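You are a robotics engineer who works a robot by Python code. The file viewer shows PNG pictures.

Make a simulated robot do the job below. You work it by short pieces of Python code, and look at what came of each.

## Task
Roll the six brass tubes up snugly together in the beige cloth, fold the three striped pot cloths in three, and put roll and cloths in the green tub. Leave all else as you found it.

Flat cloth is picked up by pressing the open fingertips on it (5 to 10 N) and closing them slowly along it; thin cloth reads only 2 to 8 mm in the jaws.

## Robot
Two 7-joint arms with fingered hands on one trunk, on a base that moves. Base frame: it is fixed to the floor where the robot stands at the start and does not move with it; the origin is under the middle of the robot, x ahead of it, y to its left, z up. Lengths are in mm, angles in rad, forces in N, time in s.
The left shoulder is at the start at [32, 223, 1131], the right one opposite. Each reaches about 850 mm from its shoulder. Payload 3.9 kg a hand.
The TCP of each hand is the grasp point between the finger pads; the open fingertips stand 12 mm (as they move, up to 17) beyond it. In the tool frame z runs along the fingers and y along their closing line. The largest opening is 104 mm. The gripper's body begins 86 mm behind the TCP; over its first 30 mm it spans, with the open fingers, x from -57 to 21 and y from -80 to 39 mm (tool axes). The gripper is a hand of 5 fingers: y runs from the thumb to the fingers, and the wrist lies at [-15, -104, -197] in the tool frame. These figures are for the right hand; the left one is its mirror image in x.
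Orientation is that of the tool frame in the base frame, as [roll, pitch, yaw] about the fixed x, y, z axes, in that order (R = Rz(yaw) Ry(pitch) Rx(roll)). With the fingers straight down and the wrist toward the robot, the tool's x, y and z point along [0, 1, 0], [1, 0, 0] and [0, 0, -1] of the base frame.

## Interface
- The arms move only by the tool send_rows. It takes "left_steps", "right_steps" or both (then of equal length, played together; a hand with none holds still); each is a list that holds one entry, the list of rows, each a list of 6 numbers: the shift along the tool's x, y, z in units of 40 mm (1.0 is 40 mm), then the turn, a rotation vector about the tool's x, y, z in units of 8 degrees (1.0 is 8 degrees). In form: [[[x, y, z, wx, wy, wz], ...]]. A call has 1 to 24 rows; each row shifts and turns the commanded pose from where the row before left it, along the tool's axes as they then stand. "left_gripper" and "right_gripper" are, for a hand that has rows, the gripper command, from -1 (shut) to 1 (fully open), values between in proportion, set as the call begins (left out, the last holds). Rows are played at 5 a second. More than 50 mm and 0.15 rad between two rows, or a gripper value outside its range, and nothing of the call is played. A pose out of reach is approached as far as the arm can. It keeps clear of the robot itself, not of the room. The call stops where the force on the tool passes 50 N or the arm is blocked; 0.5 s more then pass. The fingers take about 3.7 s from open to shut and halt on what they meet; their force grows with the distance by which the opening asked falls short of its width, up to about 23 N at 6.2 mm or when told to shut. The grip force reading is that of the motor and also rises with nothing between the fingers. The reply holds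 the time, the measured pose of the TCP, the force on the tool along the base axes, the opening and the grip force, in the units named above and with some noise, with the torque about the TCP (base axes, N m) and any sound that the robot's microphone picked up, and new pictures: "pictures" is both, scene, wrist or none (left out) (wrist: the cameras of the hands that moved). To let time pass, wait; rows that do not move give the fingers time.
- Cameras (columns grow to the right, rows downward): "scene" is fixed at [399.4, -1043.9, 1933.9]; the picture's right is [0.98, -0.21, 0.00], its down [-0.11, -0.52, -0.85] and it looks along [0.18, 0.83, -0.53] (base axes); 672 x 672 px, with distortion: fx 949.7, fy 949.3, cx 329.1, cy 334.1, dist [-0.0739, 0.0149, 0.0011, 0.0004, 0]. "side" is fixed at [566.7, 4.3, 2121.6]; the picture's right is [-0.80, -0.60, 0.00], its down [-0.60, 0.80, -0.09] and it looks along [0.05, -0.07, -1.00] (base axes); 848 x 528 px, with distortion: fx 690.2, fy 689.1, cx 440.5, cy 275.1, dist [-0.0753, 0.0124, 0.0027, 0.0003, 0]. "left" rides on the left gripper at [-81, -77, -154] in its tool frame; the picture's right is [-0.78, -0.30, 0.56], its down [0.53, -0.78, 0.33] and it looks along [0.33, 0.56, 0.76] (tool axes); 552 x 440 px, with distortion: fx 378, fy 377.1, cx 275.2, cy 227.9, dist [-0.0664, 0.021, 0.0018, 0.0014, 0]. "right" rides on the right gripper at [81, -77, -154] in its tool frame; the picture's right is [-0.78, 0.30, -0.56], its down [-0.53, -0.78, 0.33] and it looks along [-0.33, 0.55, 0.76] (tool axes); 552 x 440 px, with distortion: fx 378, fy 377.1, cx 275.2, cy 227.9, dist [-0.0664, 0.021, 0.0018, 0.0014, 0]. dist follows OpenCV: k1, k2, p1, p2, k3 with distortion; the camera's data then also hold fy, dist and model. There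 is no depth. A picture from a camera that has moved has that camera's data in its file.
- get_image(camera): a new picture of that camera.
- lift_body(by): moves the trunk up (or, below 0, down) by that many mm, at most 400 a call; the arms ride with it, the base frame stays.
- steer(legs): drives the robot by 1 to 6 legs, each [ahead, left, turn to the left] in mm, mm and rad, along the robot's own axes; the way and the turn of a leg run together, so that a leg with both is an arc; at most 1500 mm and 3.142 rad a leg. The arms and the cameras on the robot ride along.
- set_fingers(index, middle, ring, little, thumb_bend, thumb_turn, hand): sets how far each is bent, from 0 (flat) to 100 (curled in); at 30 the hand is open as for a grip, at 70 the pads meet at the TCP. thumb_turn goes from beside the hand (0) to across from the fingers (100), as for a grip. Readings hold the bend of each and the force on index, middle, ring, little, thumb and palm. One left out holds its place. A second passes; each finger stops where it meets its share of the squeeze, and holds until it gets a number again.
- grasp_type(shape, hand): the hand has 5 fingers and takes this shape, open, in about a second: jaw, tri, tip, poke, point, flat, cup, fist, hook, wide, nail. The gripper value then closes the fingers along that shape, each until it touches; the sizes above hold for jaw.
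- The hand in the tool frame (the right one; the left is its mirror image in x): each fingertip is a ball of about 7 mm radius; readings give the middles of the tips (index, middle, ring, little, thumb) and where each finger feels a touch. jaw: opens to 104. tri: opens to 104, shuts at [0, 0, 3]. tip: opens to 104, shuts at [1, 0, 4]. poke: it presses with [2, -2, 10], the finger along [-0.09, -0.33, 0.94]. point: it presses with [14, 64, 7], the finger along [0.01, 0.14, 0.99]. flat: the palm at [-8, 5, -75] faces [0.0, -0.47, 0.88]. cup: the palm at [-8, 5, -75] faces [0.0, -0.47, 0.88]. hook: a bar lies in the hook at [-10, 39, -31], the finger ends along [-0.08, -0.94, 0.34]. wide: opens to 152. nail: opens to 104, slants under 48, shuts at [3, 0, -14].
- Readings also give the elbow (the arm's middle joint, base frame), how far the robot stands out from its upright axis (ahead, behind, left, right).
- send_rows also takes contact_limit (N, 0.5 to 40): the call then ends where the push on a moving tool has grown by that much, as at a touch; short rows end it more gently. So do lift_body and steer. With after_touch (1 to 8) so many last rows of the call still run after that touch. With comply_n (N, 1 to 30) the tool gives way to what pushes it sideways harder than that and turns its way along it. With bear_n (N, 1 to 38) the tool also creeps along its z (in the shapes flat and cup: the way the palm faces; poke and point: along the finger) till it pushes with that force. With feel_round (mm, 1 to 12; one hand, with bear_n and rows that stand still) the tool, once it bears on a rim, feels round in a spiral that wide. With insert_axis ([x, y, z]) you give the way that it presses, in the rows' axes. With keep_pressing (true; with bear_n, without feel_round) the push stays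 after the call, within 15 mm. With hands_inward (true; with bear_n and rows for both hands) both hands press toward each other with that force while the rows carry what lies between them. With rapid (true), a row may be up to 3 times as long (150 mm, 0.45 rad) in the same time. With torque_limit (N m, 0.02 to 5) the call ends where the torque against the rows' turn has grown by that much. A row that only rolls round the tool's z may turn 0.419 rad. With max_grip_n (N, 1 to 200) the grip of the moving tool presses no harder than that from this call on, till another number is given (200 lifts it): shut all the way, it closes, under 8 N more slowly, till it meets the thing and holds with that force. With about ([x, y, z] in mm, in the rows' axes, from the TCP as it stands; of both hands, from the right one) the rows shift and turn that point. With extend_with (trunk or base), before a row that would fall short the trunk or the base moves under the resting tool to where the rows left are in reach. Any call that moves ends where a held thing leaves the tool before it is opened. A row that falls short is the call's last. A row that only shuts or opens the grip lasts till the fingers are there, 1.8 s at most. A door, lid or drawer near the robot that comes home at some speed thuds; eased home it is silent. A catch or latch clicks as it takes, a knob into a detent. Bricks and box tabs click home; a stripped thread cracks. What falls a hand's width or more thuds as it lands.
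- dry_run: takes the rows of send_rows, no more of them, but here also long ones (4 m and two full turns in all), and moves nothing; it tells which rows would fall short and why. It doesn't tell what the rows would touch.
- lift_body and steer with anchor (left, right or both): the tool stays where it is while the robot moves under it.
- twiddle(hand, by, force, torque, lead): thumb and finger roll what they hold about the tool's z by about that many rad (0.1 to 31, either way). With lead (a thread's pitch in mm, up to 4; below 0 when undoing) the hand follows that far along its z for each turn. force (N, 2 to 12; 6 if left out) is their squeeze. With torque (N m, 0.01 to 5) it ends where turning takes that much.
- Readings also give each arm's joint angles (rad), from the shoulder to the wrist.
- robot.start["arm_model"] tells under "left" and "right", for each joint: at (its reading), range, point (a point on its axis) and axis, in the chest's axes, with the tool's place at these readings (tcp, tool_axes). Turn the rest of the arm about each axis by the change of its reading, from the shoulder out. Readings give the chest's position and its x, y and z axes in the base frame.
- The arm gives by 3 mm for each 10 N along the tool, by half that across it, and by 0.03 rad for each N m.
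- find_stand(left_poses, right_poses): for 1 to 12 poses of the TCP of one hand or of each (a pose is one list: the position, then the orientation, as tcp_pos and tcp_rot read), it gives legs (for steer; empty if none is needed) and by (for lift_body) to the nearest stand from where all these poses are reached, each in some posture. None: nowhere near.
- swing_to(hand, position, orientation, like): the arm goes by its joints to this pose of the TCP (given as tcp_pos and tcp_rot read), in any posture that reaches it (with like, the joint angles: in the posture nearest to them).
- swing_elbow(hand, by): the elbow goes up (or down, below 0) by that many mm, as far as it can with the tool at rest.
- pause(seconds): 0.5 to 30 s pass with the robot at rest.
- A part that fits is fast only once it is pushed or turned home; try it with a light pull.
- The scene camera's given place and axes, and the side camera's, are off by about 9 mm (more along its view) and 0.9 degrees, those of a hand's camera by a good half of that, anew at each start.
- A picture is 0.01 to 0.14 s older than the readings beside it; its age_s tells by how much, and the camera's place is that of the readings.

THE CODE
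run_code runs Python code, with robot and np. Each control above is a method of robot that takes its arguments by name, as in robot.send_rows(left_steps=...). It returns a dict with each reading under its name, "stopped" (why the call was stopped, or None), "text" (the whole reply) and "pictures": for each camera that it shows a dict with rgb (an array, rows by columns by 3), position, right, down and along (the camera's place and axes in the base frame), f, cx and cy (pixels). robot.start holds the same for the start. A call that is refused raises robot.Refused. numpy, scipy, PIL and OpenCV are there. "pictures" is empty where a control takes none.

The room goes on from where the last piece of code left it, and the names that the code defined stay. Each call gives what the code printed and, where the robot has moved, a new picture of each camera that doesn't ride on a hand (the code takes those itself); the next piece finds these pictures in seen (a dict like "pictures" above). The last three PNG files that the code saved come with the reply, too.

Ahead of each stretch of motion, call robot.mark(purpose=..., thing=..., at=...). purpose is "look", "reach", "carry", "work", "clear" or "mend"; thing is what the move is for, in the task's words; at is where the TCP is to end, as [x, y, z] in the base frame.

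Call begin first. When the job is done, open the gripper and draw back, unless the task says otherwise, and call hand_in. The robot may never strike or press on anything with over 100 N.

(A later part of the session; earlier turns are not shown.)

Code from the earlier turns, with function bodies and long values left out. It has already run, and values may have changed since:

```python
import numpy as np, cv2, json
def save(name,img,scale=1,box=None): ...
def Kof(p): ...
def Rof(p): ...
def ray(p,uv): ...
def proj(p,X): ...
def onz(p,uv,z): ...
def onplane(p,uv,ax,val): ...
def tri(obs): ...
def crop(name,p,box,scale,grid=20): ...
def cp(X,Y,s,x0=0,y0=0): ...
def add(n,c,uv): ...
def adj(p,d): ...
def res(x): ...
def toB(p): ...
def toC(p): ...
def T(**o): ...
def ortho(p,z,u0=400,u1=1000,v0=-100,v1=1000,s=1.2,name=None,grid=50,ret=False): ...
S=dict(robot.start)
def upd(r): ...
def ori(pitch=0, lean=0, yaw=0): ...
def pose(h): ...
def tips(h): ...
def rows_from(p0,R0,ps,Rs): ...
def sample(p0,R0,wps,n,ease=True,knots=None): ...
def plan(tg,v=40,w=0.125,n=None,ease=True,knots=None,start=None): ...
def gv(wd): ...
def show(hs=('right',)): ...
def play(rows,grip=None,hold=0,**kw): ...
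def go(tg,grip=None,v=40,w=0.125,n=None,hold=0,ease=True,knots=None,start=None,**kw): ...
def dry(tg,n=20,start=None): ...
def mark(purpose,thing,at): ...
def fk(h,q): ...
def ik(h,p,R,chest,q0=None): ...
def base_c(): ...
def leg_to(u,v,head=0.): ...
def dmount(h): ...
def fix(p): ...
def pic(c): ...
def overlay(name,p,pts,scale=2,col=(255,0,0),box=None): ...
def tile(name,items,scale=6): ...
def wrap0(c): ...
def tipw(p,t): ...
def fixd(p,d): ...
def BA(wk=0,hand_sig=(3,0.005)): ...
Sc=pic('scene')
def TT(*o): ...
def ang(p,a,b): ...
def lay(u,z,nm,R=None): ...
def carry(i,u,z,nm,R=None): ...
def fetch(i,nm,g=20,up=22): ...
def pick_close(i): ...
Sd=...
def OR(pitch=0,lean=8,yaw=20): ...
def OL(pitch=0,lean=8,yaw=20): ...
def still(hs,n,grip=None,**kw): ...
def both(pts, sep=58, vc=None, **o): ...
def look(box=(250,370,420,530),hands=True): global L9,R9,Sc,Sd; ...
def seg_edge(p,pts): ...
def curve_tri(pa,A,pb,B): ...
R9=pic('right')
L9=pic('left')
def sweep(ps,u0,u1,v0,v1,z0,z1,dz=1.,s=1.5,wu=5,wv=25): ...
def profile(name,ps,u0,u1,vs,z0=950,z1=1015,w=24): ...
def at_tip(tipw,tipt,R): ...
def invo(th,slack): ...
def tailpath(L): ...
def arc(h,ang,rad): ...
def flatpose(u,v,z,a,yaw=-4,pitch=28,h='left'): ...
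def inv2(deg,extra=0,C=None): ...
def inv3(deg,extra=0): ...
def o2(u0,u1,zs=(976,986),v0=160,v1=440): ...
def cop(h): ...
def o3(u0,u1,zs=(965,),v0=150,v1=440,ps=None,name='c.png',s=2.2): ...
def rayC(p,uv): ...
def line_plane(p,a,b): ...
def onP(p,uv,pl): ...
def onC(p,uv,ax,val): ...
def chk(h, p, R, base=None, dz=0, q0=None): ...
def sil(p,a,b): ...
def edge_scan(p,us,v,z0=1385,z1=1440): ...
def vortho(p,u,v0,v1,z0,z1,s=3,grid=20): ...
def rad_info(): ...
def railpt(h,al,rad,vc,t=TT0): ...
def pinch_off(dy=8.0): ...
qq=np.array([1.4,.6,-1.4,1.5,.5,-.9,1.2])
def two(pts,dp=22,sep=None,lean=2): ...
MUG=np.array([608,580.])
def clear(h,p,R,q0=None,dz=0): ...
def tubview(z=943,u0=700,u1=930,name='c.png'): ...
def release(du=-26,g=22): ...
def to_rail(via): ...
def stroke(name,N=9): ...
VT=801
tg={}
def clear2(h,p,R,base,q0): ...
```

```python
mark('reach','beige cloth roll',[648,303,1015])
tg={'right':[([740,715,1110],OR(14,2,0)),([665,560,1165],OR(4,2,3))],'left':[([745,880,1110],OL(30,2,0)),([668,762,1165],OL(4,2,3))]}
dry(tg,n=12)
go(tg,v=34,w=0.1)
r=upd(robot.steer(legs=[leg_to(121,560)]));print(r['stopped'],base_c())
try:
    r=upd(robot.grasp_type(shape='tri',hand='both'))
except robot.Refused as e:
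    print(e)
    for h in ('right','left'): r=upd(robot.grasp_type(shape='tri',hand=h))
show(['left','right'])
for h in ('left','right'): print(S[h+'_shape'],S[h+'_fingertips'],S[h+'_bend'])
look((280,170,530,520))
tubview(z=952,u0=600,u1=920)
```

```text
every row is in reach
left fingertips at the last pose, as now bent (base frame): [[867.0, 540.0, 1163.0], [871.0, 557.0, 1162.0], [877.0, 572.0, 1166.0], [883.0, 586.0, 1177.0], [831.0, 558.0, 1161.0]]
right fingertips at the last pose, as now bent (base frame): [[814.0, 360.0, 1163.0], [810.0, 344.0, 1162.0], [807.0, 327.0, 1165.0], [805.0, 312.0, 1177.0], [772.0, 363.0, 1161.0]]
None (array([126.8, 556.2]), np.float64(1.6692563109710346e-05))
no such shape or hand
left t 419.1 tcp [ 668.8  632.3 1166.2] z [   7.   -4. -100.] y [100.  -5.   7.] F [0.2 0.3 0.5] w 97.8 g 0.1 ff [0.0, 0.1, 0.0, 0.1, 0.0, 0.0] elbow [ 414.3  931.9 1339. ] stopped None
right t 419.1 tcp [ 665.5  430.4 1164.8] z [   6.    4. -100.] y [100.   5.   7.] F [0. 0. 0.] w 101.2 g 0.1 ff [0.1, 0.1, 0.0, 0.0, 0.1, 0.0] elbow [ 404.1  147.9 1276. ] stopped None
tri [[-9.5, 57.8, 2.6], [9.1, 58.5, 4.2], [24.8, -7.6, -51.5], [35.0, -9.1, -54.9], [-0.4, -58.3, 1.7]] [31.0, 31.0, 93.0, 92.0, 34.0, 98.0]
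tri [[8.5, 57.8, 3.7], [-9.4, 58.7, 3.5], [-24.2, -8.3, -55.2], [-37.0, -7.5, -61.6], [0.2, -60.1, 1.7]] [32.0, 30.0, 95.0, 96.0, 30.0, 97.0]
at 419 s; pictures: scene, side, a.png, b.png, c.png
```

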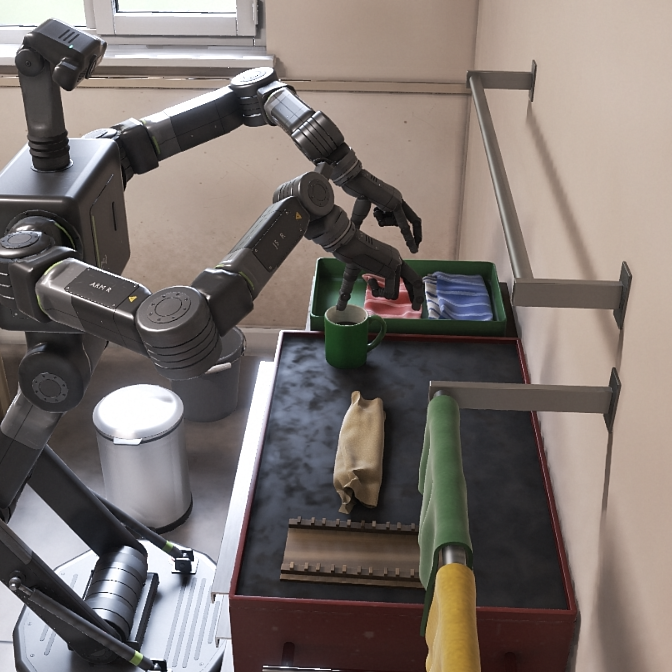

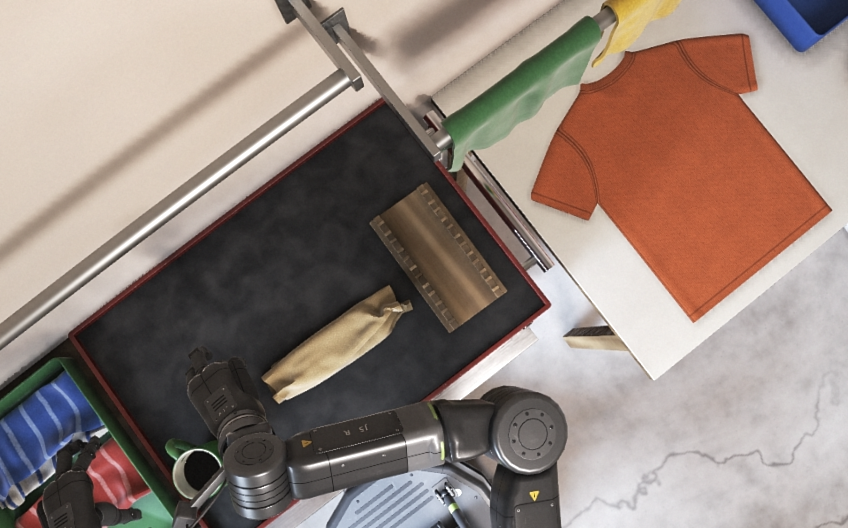

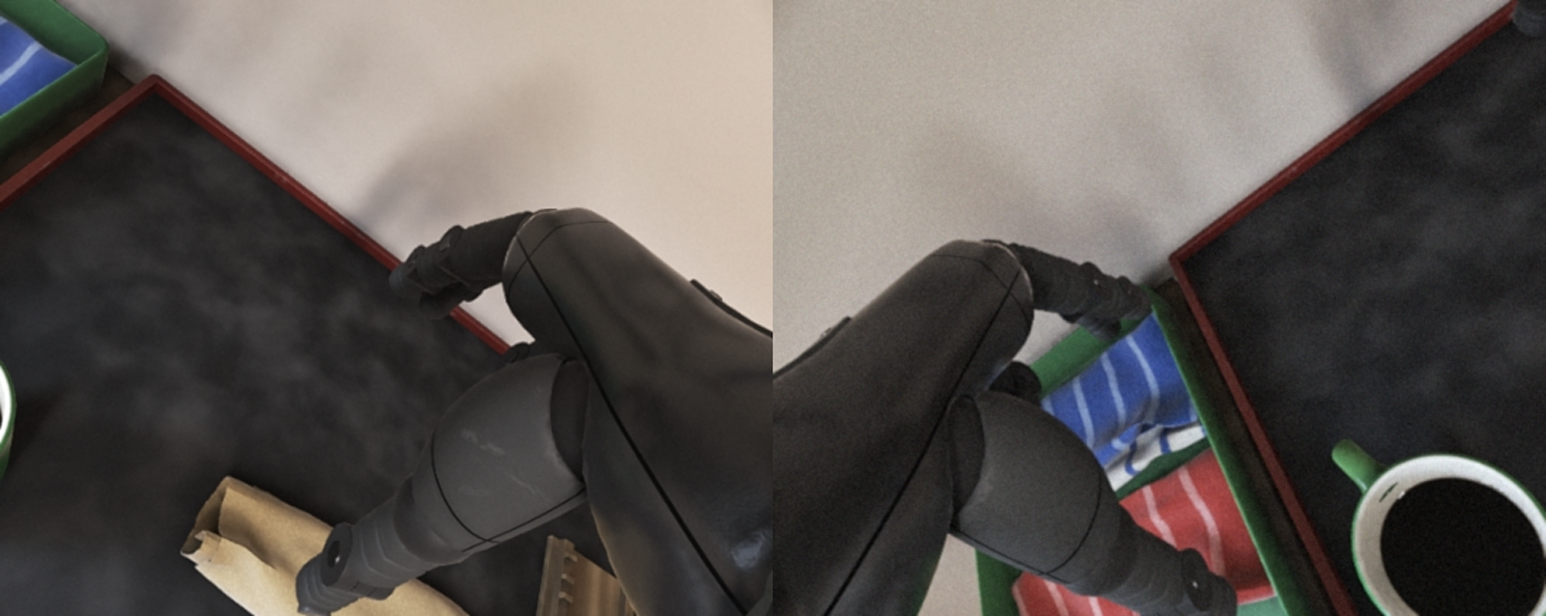

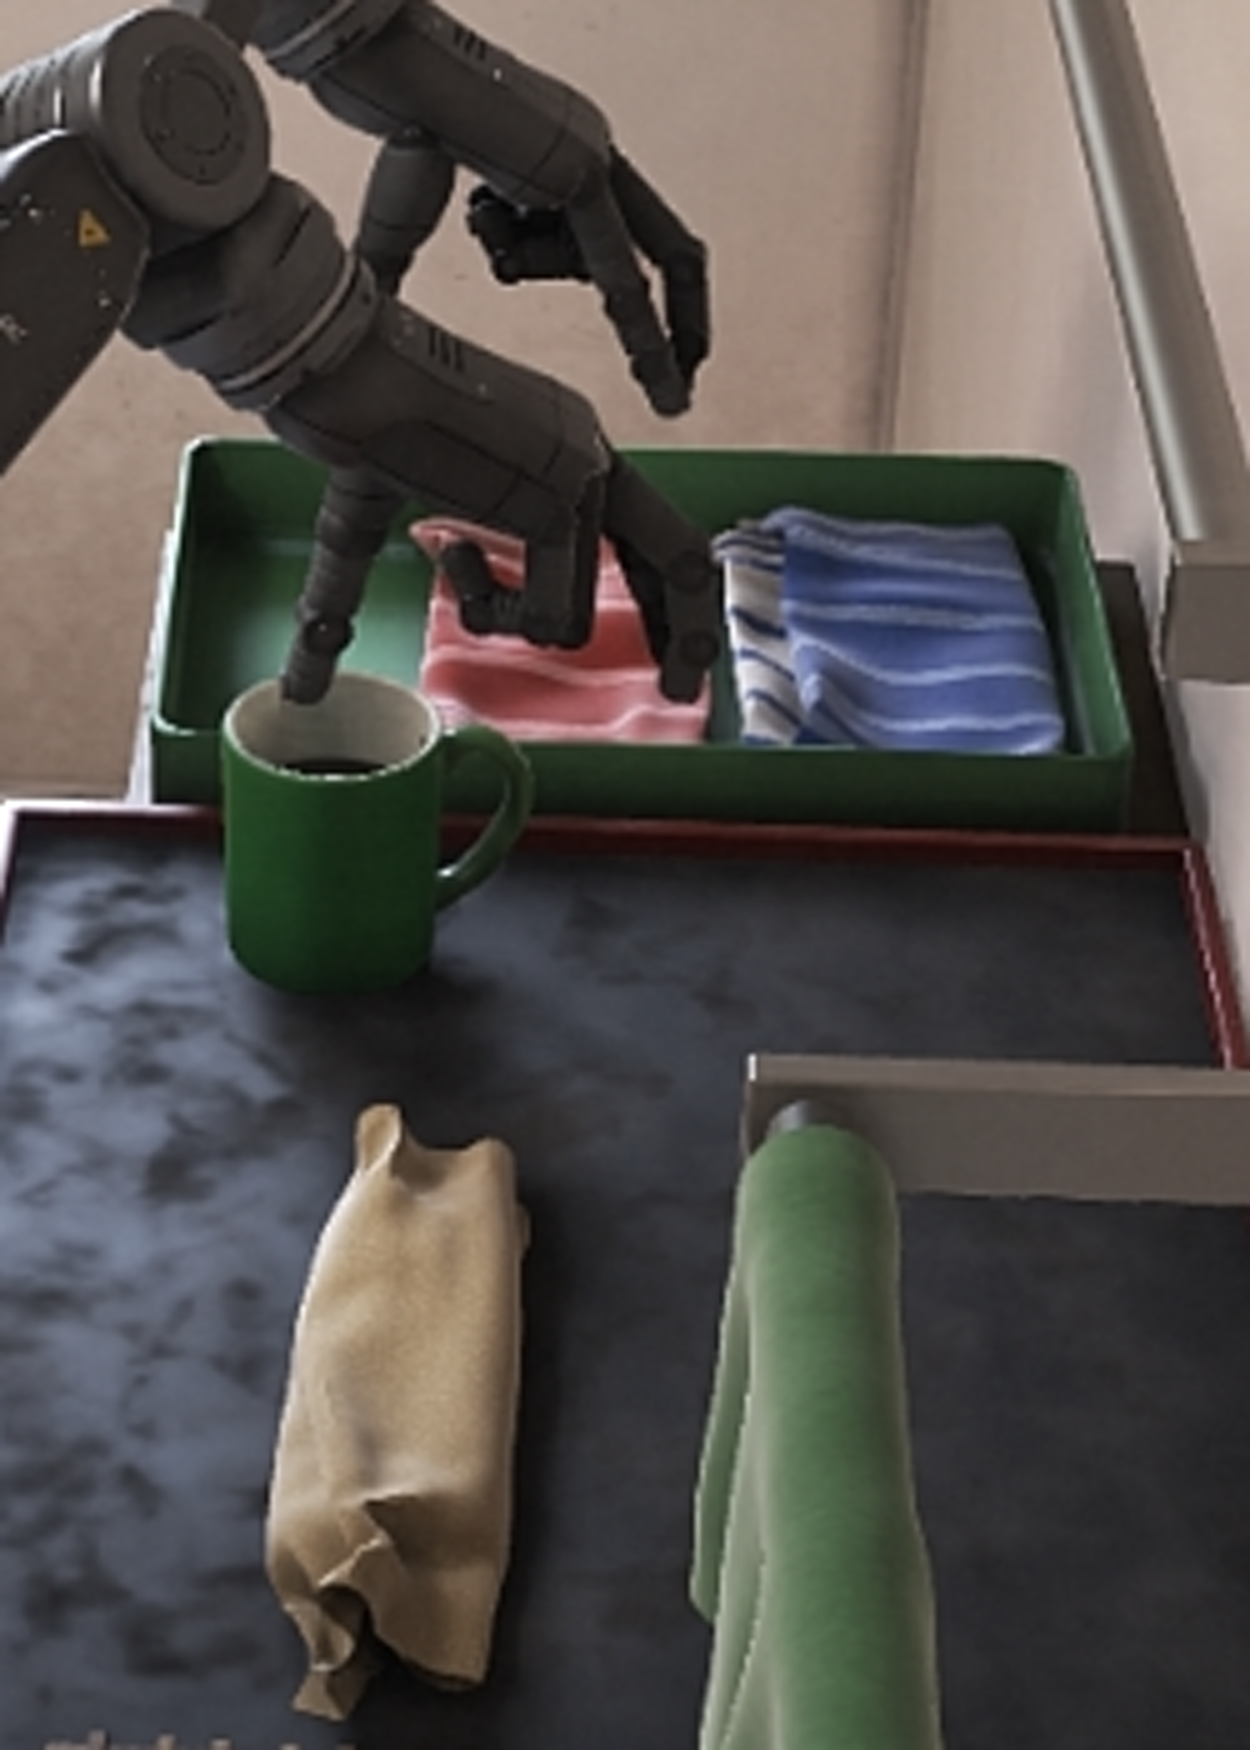

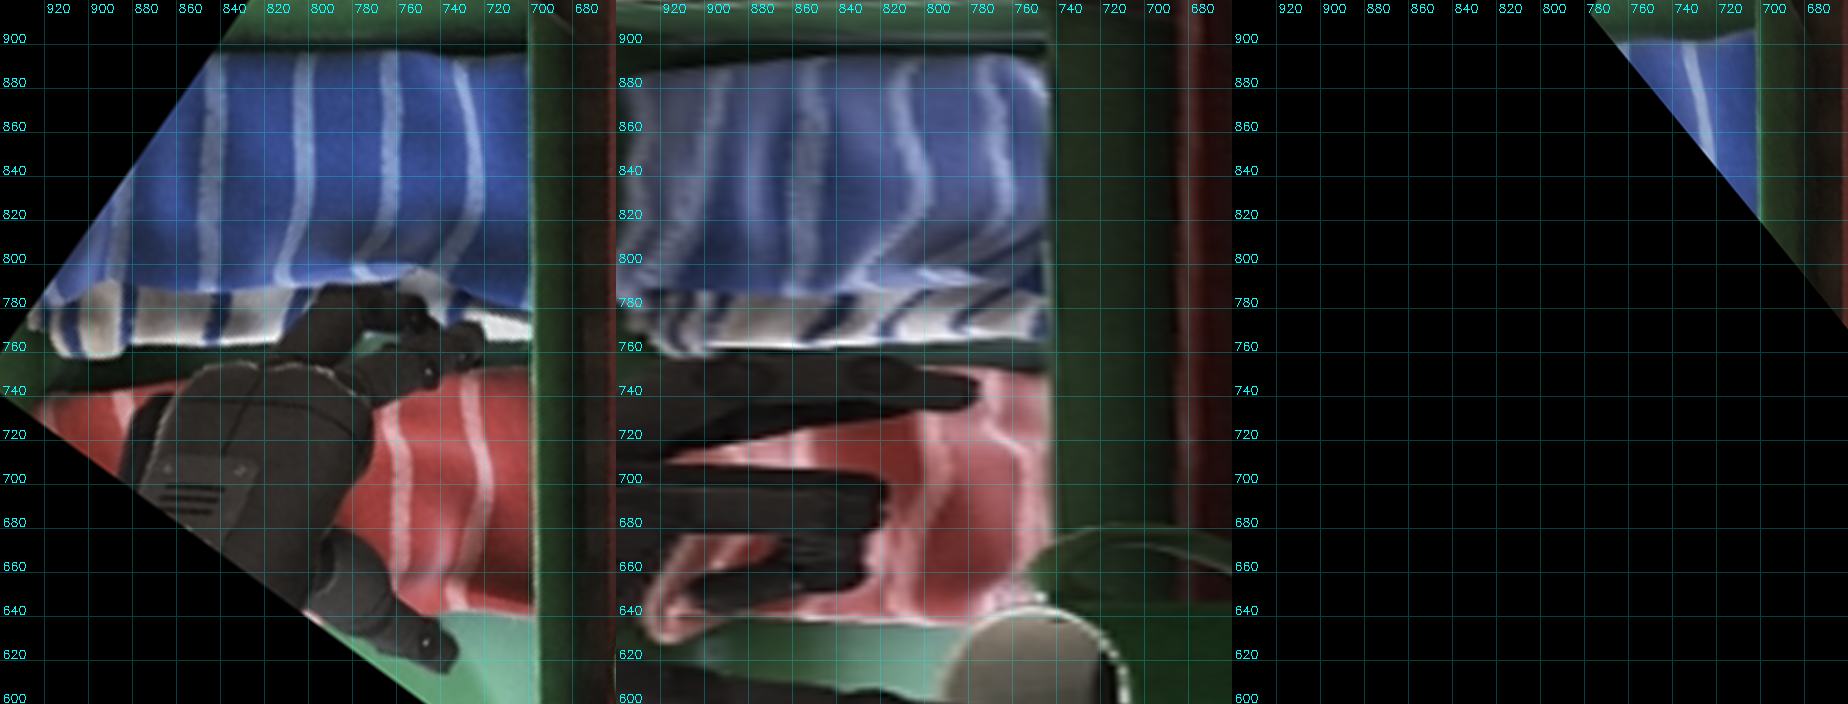

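```python
RL,RRt=OL(0,2,3),OR(0,2,3)
tg={'right':[([655,290,1140],RRt),([643,203,1075],RRt),([642,202,1015],RRt)],'left':[([660,492,1140],RL),([651,405,1075],RL),([650,404,1015],RL)]}
dry(tg,n=12)
go(tg,grip={'left':72,'right':72},v=34,max_grip_n=200)
show(['left','right'])
for h in ('left','right'): print(tips(h).round(1))
look((300,350,440,530))
o3(580,720,zs=(965,985))
```

```text
every row is in reach
left fingertips at the last pose, as now bent (base frame): [[786.0, 187.0, 1011.0], [793.0, 204.0, 1010.0], [736.0, 242.0, 1065.0], [739.0, 253.0, 1070.0], [679.0, 233.0, 1012.0]]
right fingertips at the last pose, as now bent (base frame): [[731.0, 16.0, 1013.0], [728.0, -2.0, 1011.0], [659.0, -4.0, 1069.0], [656.0, -16.0, 1076.0], [614.0, 33.0, 1013.0]]
left t 423.1 tcp [ 649.5  404.5 1014.3] z [  -0.   -3. -100.] y [100.  -5.   0.] F [0.2 0.4 0.5] w 74.0 g 0.1 ff [0.0, 0.1, 0.1, 0.0, 0.0, 0.0] elbow [ 456.9  724.7 1231. ] stopped None
right t 423.1 tcp [ 642.3  201.4 1015.2] z [   0.    4. -100.] y [100.   6.   0.] F [-0.   0.1 -0.2] w 72.1 g 0.0 ff [0.0, 0.1, 0.0, 0.1, 0.0, 0.0] elbow [ 268.3   35.9 1225. ] stopped None
[[ 691.   392.7 1010.1]
 [ 693.2  410.6 1010.2]
 [ 644.2  431.6 1068.8]
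 [ 643.9  442.8 1074.5]
 [ 605.6  406.7 1011.3]]
[[ 684.6  211.8 1011.9]
 [ 686.   194.6 1011.3]
 [ 636.3  174.5 1069. ]
 [ 637.   163.1 1076.1]
 [ 598.2  199.2 1012. ]]
at 423 s; pictures: scene, side, a.png, b.png, c.png
```

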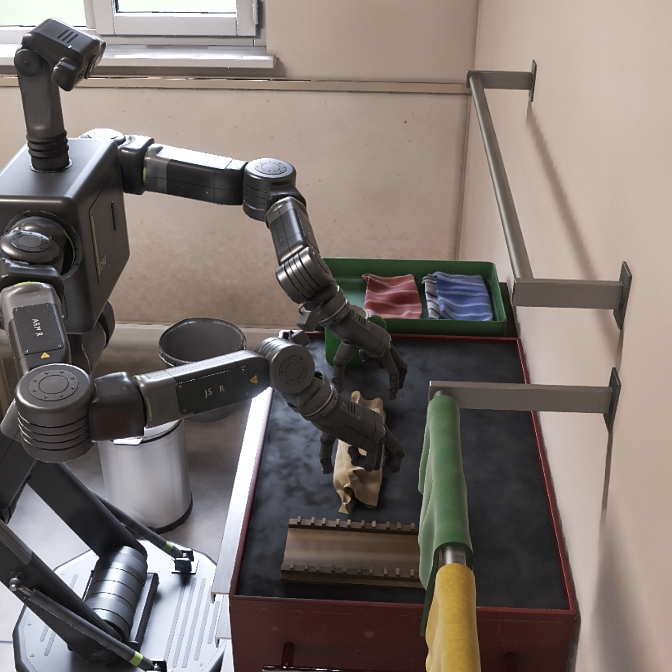

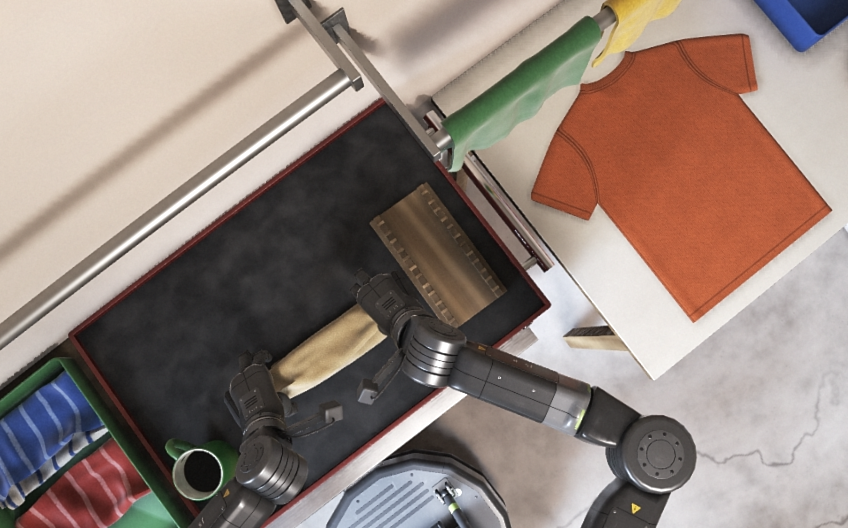

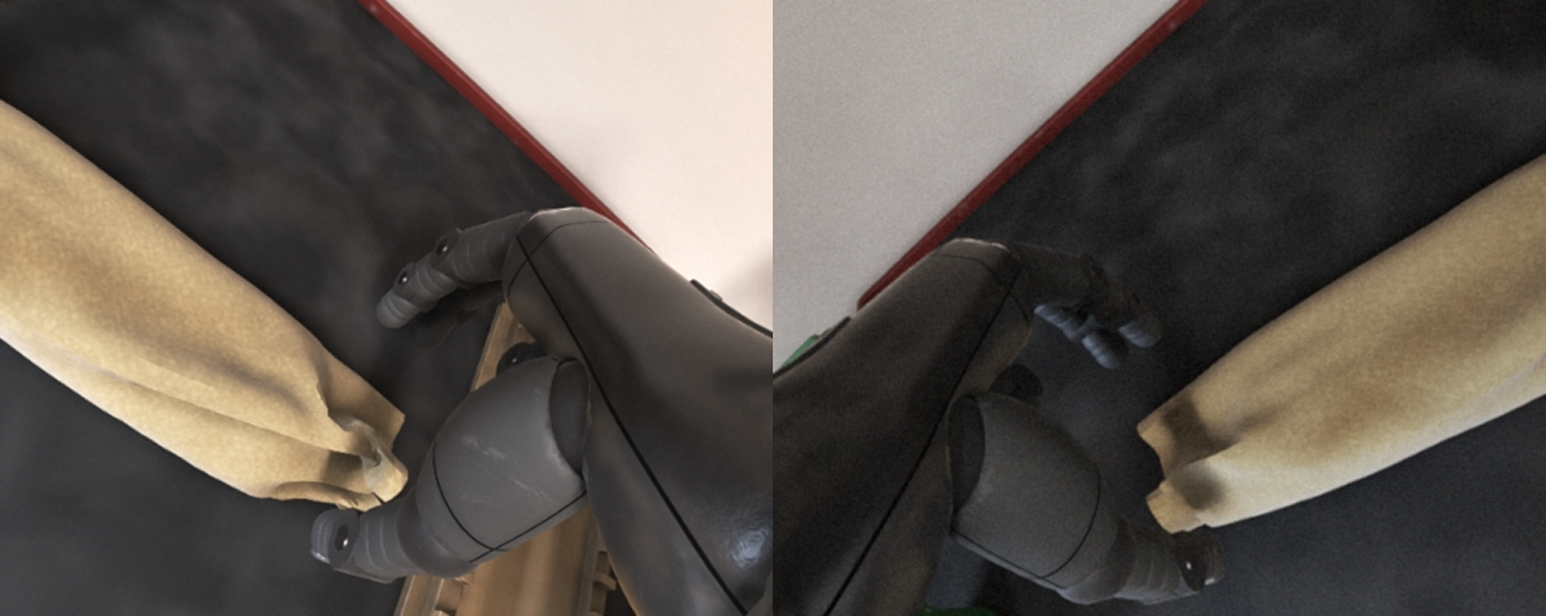

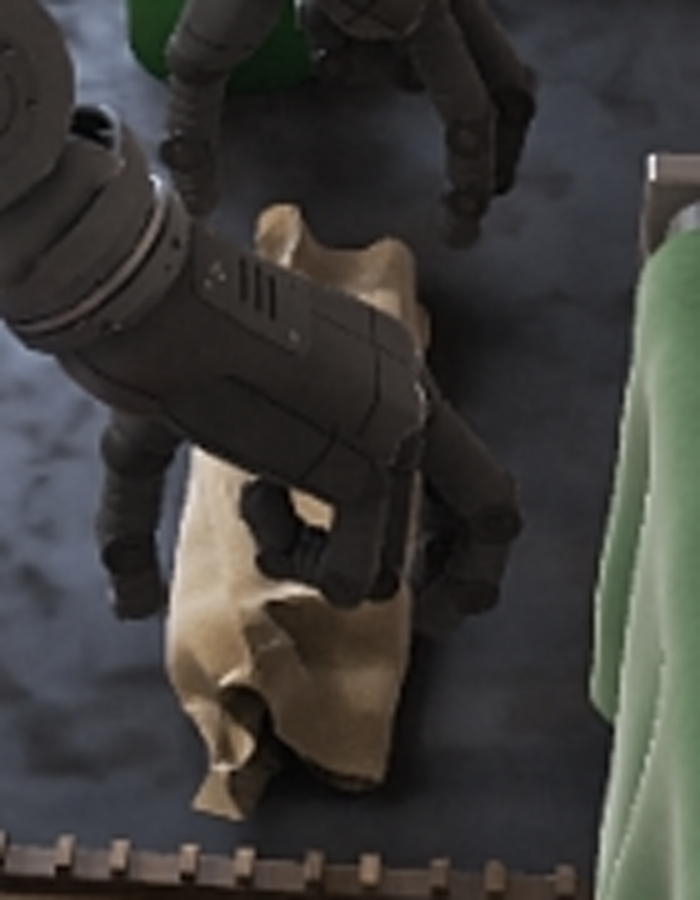

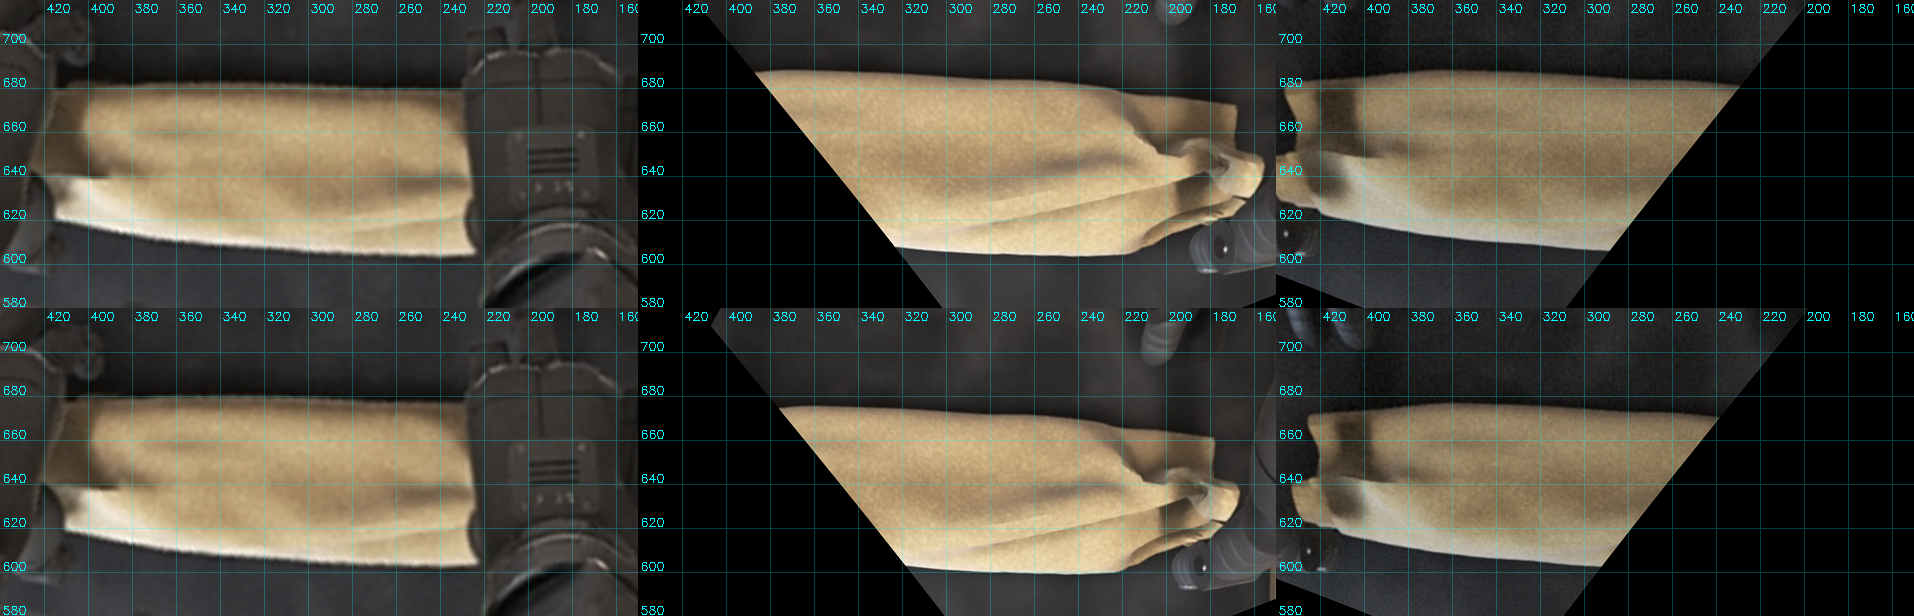

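```python
profile('a.png',[Sd,R9,L9],595,700,(270,310,350),z0=955,z1=1010,w=30)
ortho(L9,980,600,700,350,450,s=8,name='b.png',grid=10)
ortho(R9,980,590,700,150,260,s=8,name='c.png',grid=10)
```

```text
at 423 s; pictures: a.png, b.png, c.png
```

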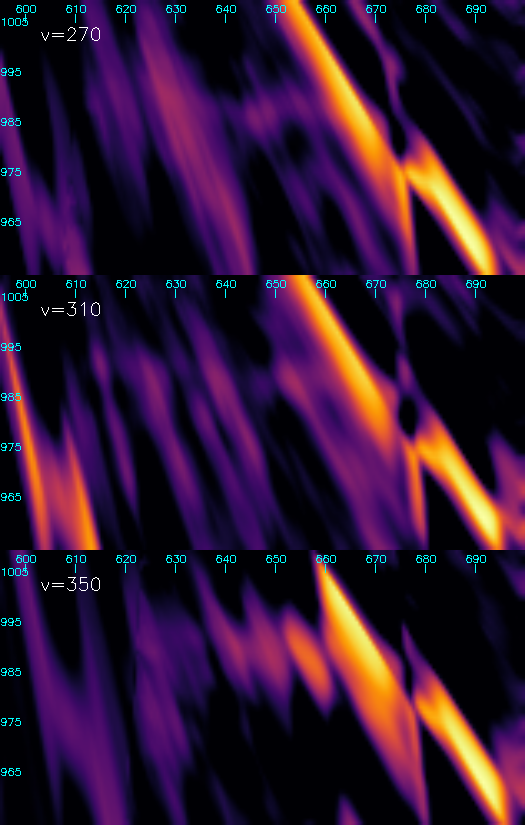

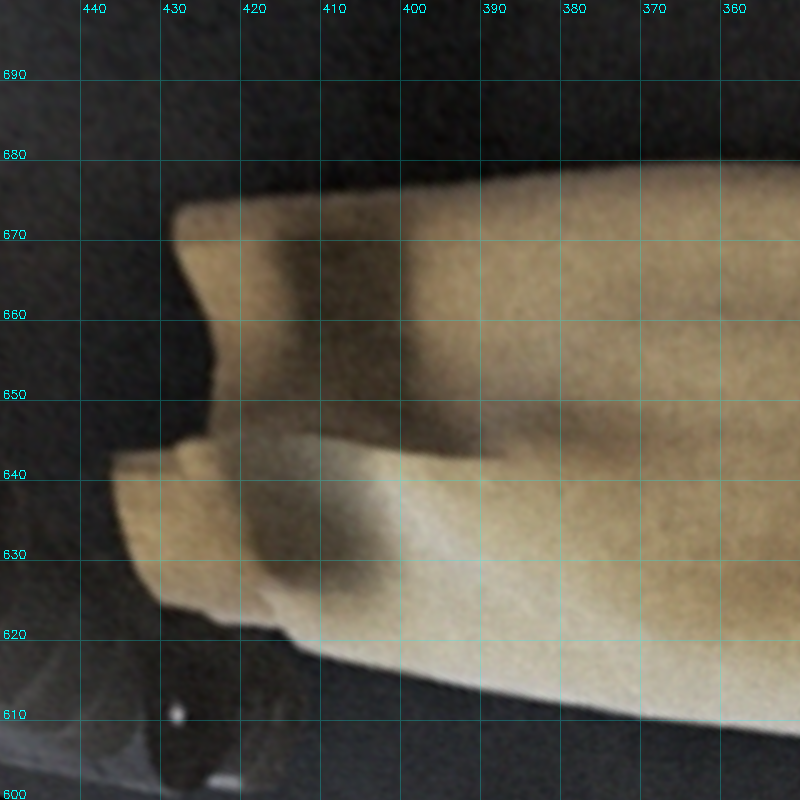

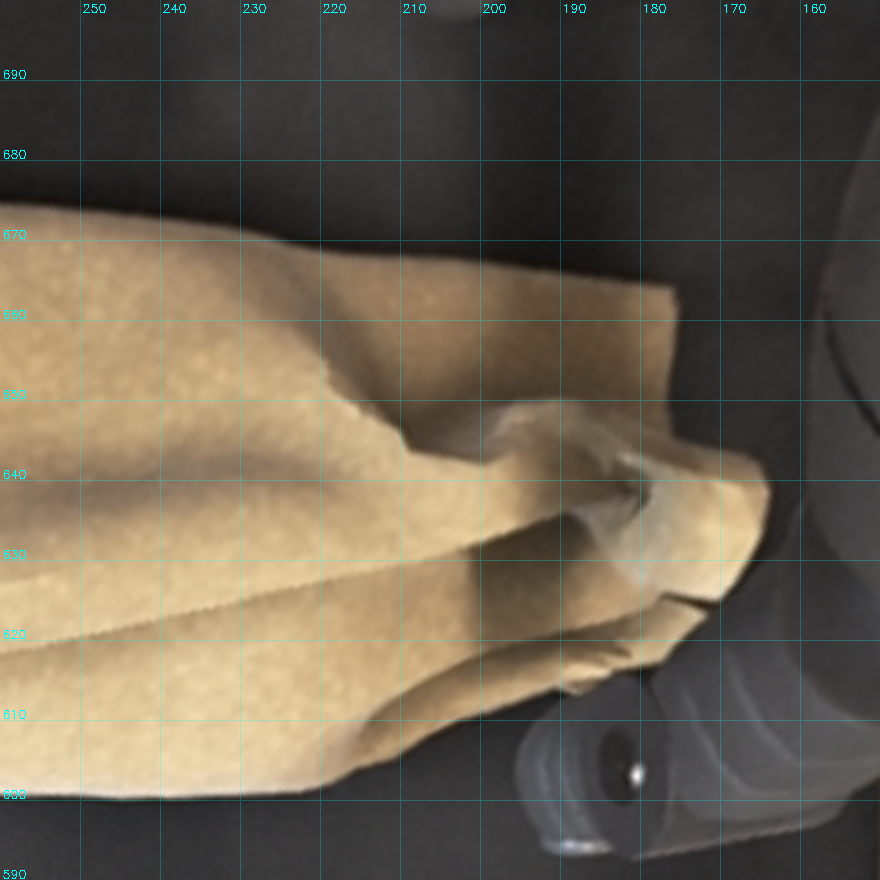

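```python
mark('reach','beige cloth roll',[648,304,971])
go({'right':[([645,202,973.5],RRt)],'left':[([650,406,973.5],RL)]},v=12)
H=('left','right')
still(H,2,bear_n=5)
show(H)
for h in H: print(tips(h)[[0,1,4]].round(1))
still(H,14,{'left':0,'right':0},bear_n=6)
show(H)
for h in H: print(tips(h)[[0,1,4]].round(1))
look((300,350,440,530))
o3(580,720,zs=(965,985))
```

```text
left t 425.3 tcp [650.7 405.9 972. ] z [   0.   -3. -100.] y [100.  -5.   1.] F [0.  0.2 4. ] w 73.8 g 0.0 ff [0.1, 3.5, 0.1, 0.1, 0.0, 0.0] elbow [ 452.7  721.4 1205.9] stopped None
right t 425.3 tcp [645.7 202.6 971.7] z [   0.    4. -100.] y [100.   5.   1.] F [ 0.1 -0.1  3.7] w 72.1 g 0.0 ff [0.0, 3.9, 0.1, 0.1, 0.0, 0.0] elbow [ 273.2   40.5 1210. ] stopped None
[[692.3 394.  968. ]
 [694.5 411.9 968.1]
 [606.9 408.1 968.8]]
[[688.  212.7 968.5]
 [689.3 195.6 968.9]
 [601.6 200.7 968.4]]
left t 432.1 tcp [649.2 404.6 972.6] z [  -0.   -4. -100.] y [100.  -5.  -0.] F [-0.6 -1.   5.9] w 0.0 g 23.1 ff [0.0, 0.0, 0.0, 0.0, 4.0, 0.0] elbow [ 452.9  720.4 1205. ] stopped None
right t 432.1 tcp [645.  203.2 973. ] z [   0.    4. -100.] y [100.   5.   0.] F [-0.8  1.   6.6] w 0.0 g 23.0 ff [0.0, 0.0, 0.0, 0.0, 3.2, 0.0] elbow [ 273.2   40.5 1210. ] stopped None
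[[649.5 394.1 968.7]
 [650.6 413.3 969.2]
 [638.  406.1 968.7]]
[[645.8 212.5 969.4]
 [647.4 195.2 969.1]
 [630.9 202.7 969.4]]
at 432 s; pictures: scene, side, a.png, b.png, c.png
```

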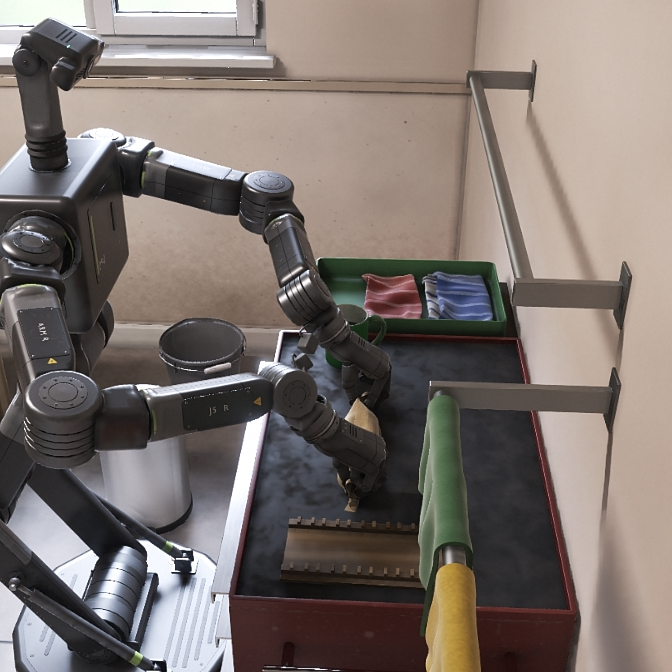

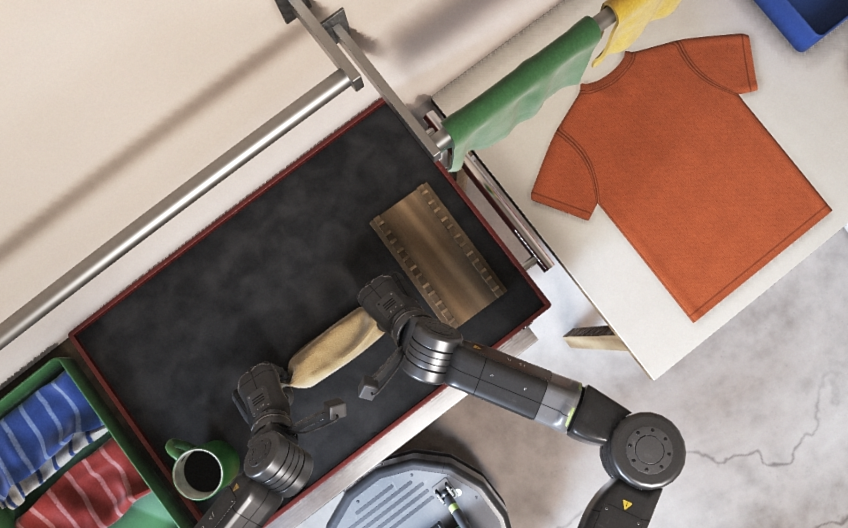

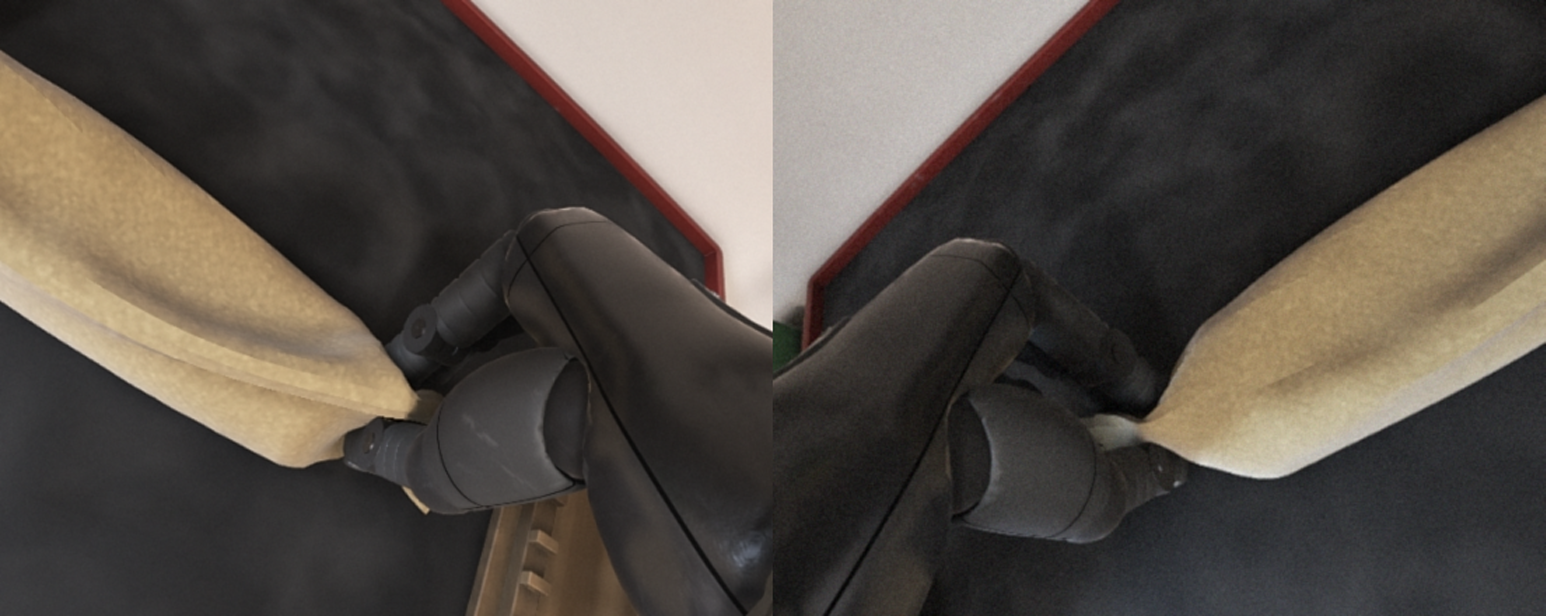

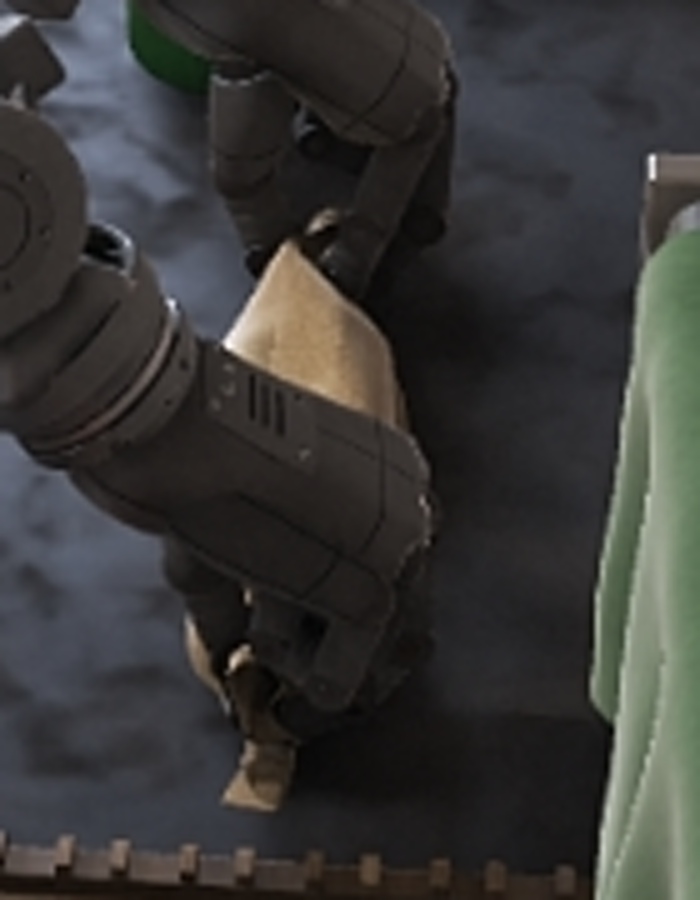

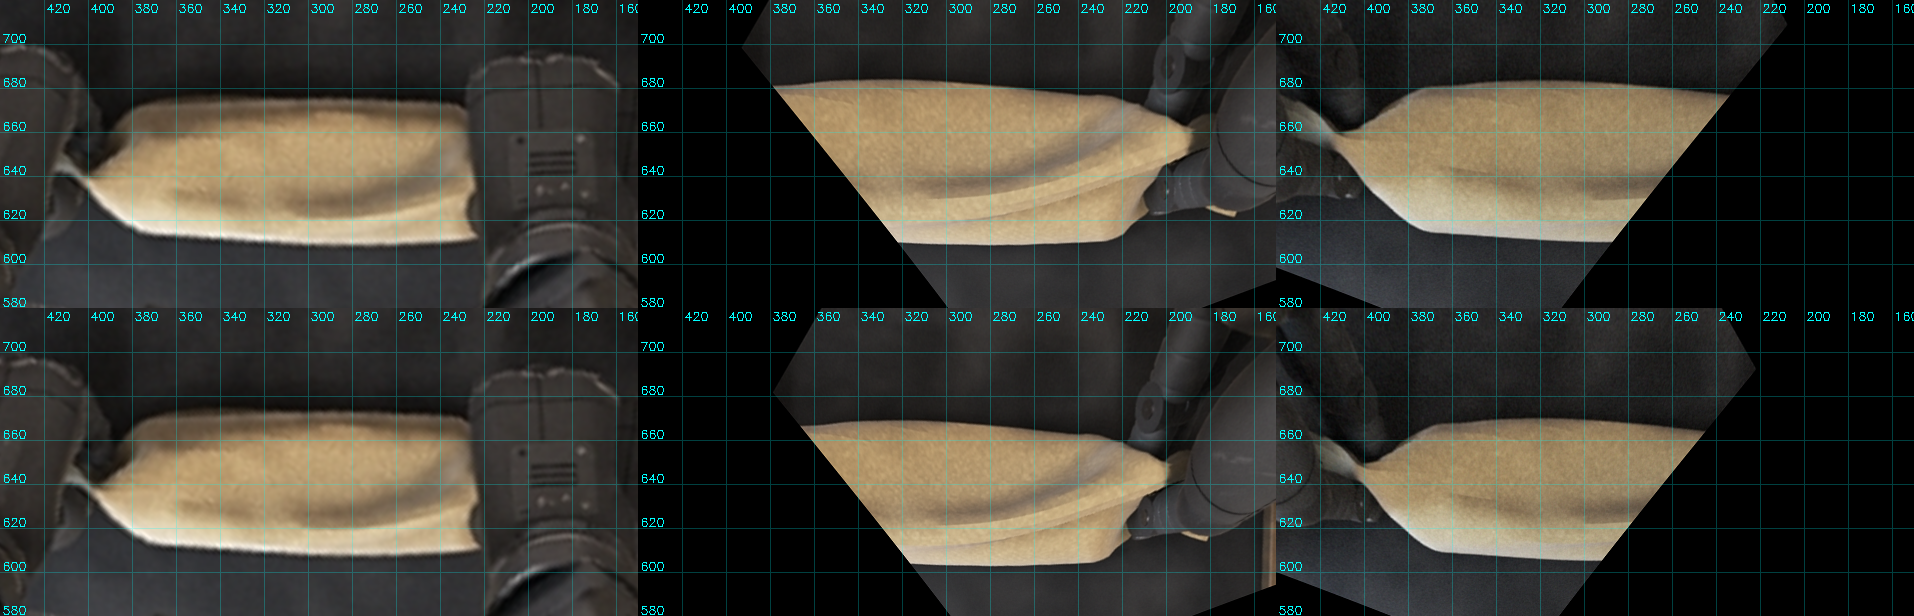

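```python
mark('carry','beige cloth roll',[568,801,975])
pl,Rl=pose('left');pr,Rr=pose('right')
go({'left':[(pl+[-2,-1,25],Rl),(pl+[-3,-1,62],Rl)],'right':[(pr+[1,1,25],Rr),(pr+[1,1,62],Rr)]},v=8)
show(H)
look((300,330,440,530))
o3(580,720,zs=(990,1020))
```

```text
left t 434.8 tcp [ 647.9  404.6 1031. ] z [  -0.   -3. -100.] y [100.  -5.  -0.] F [ 0.2 -0.8 -1. ] w 0.0 g 23.0 ff [0.0, 0.0, 0.0, 0.0, 0.0, 0.1] elbow [ 456.7  725.6 1234. ] stopped None
right t 434.8 tcp [ 646.5  203.6 1030.6] z [  -0.    4. -100.] y [100.   5.  -0.] F [ 0.1  0.9 -1.7] w 0.0 g 22.9 ff [0.0, 0.0, 0.0, 0.0, 0.0, 0.0] elbow [ 272.8   38.3 1225. ] stopped None
at 435 s; pictures: scene, side, a.png, b.png, c.png
```

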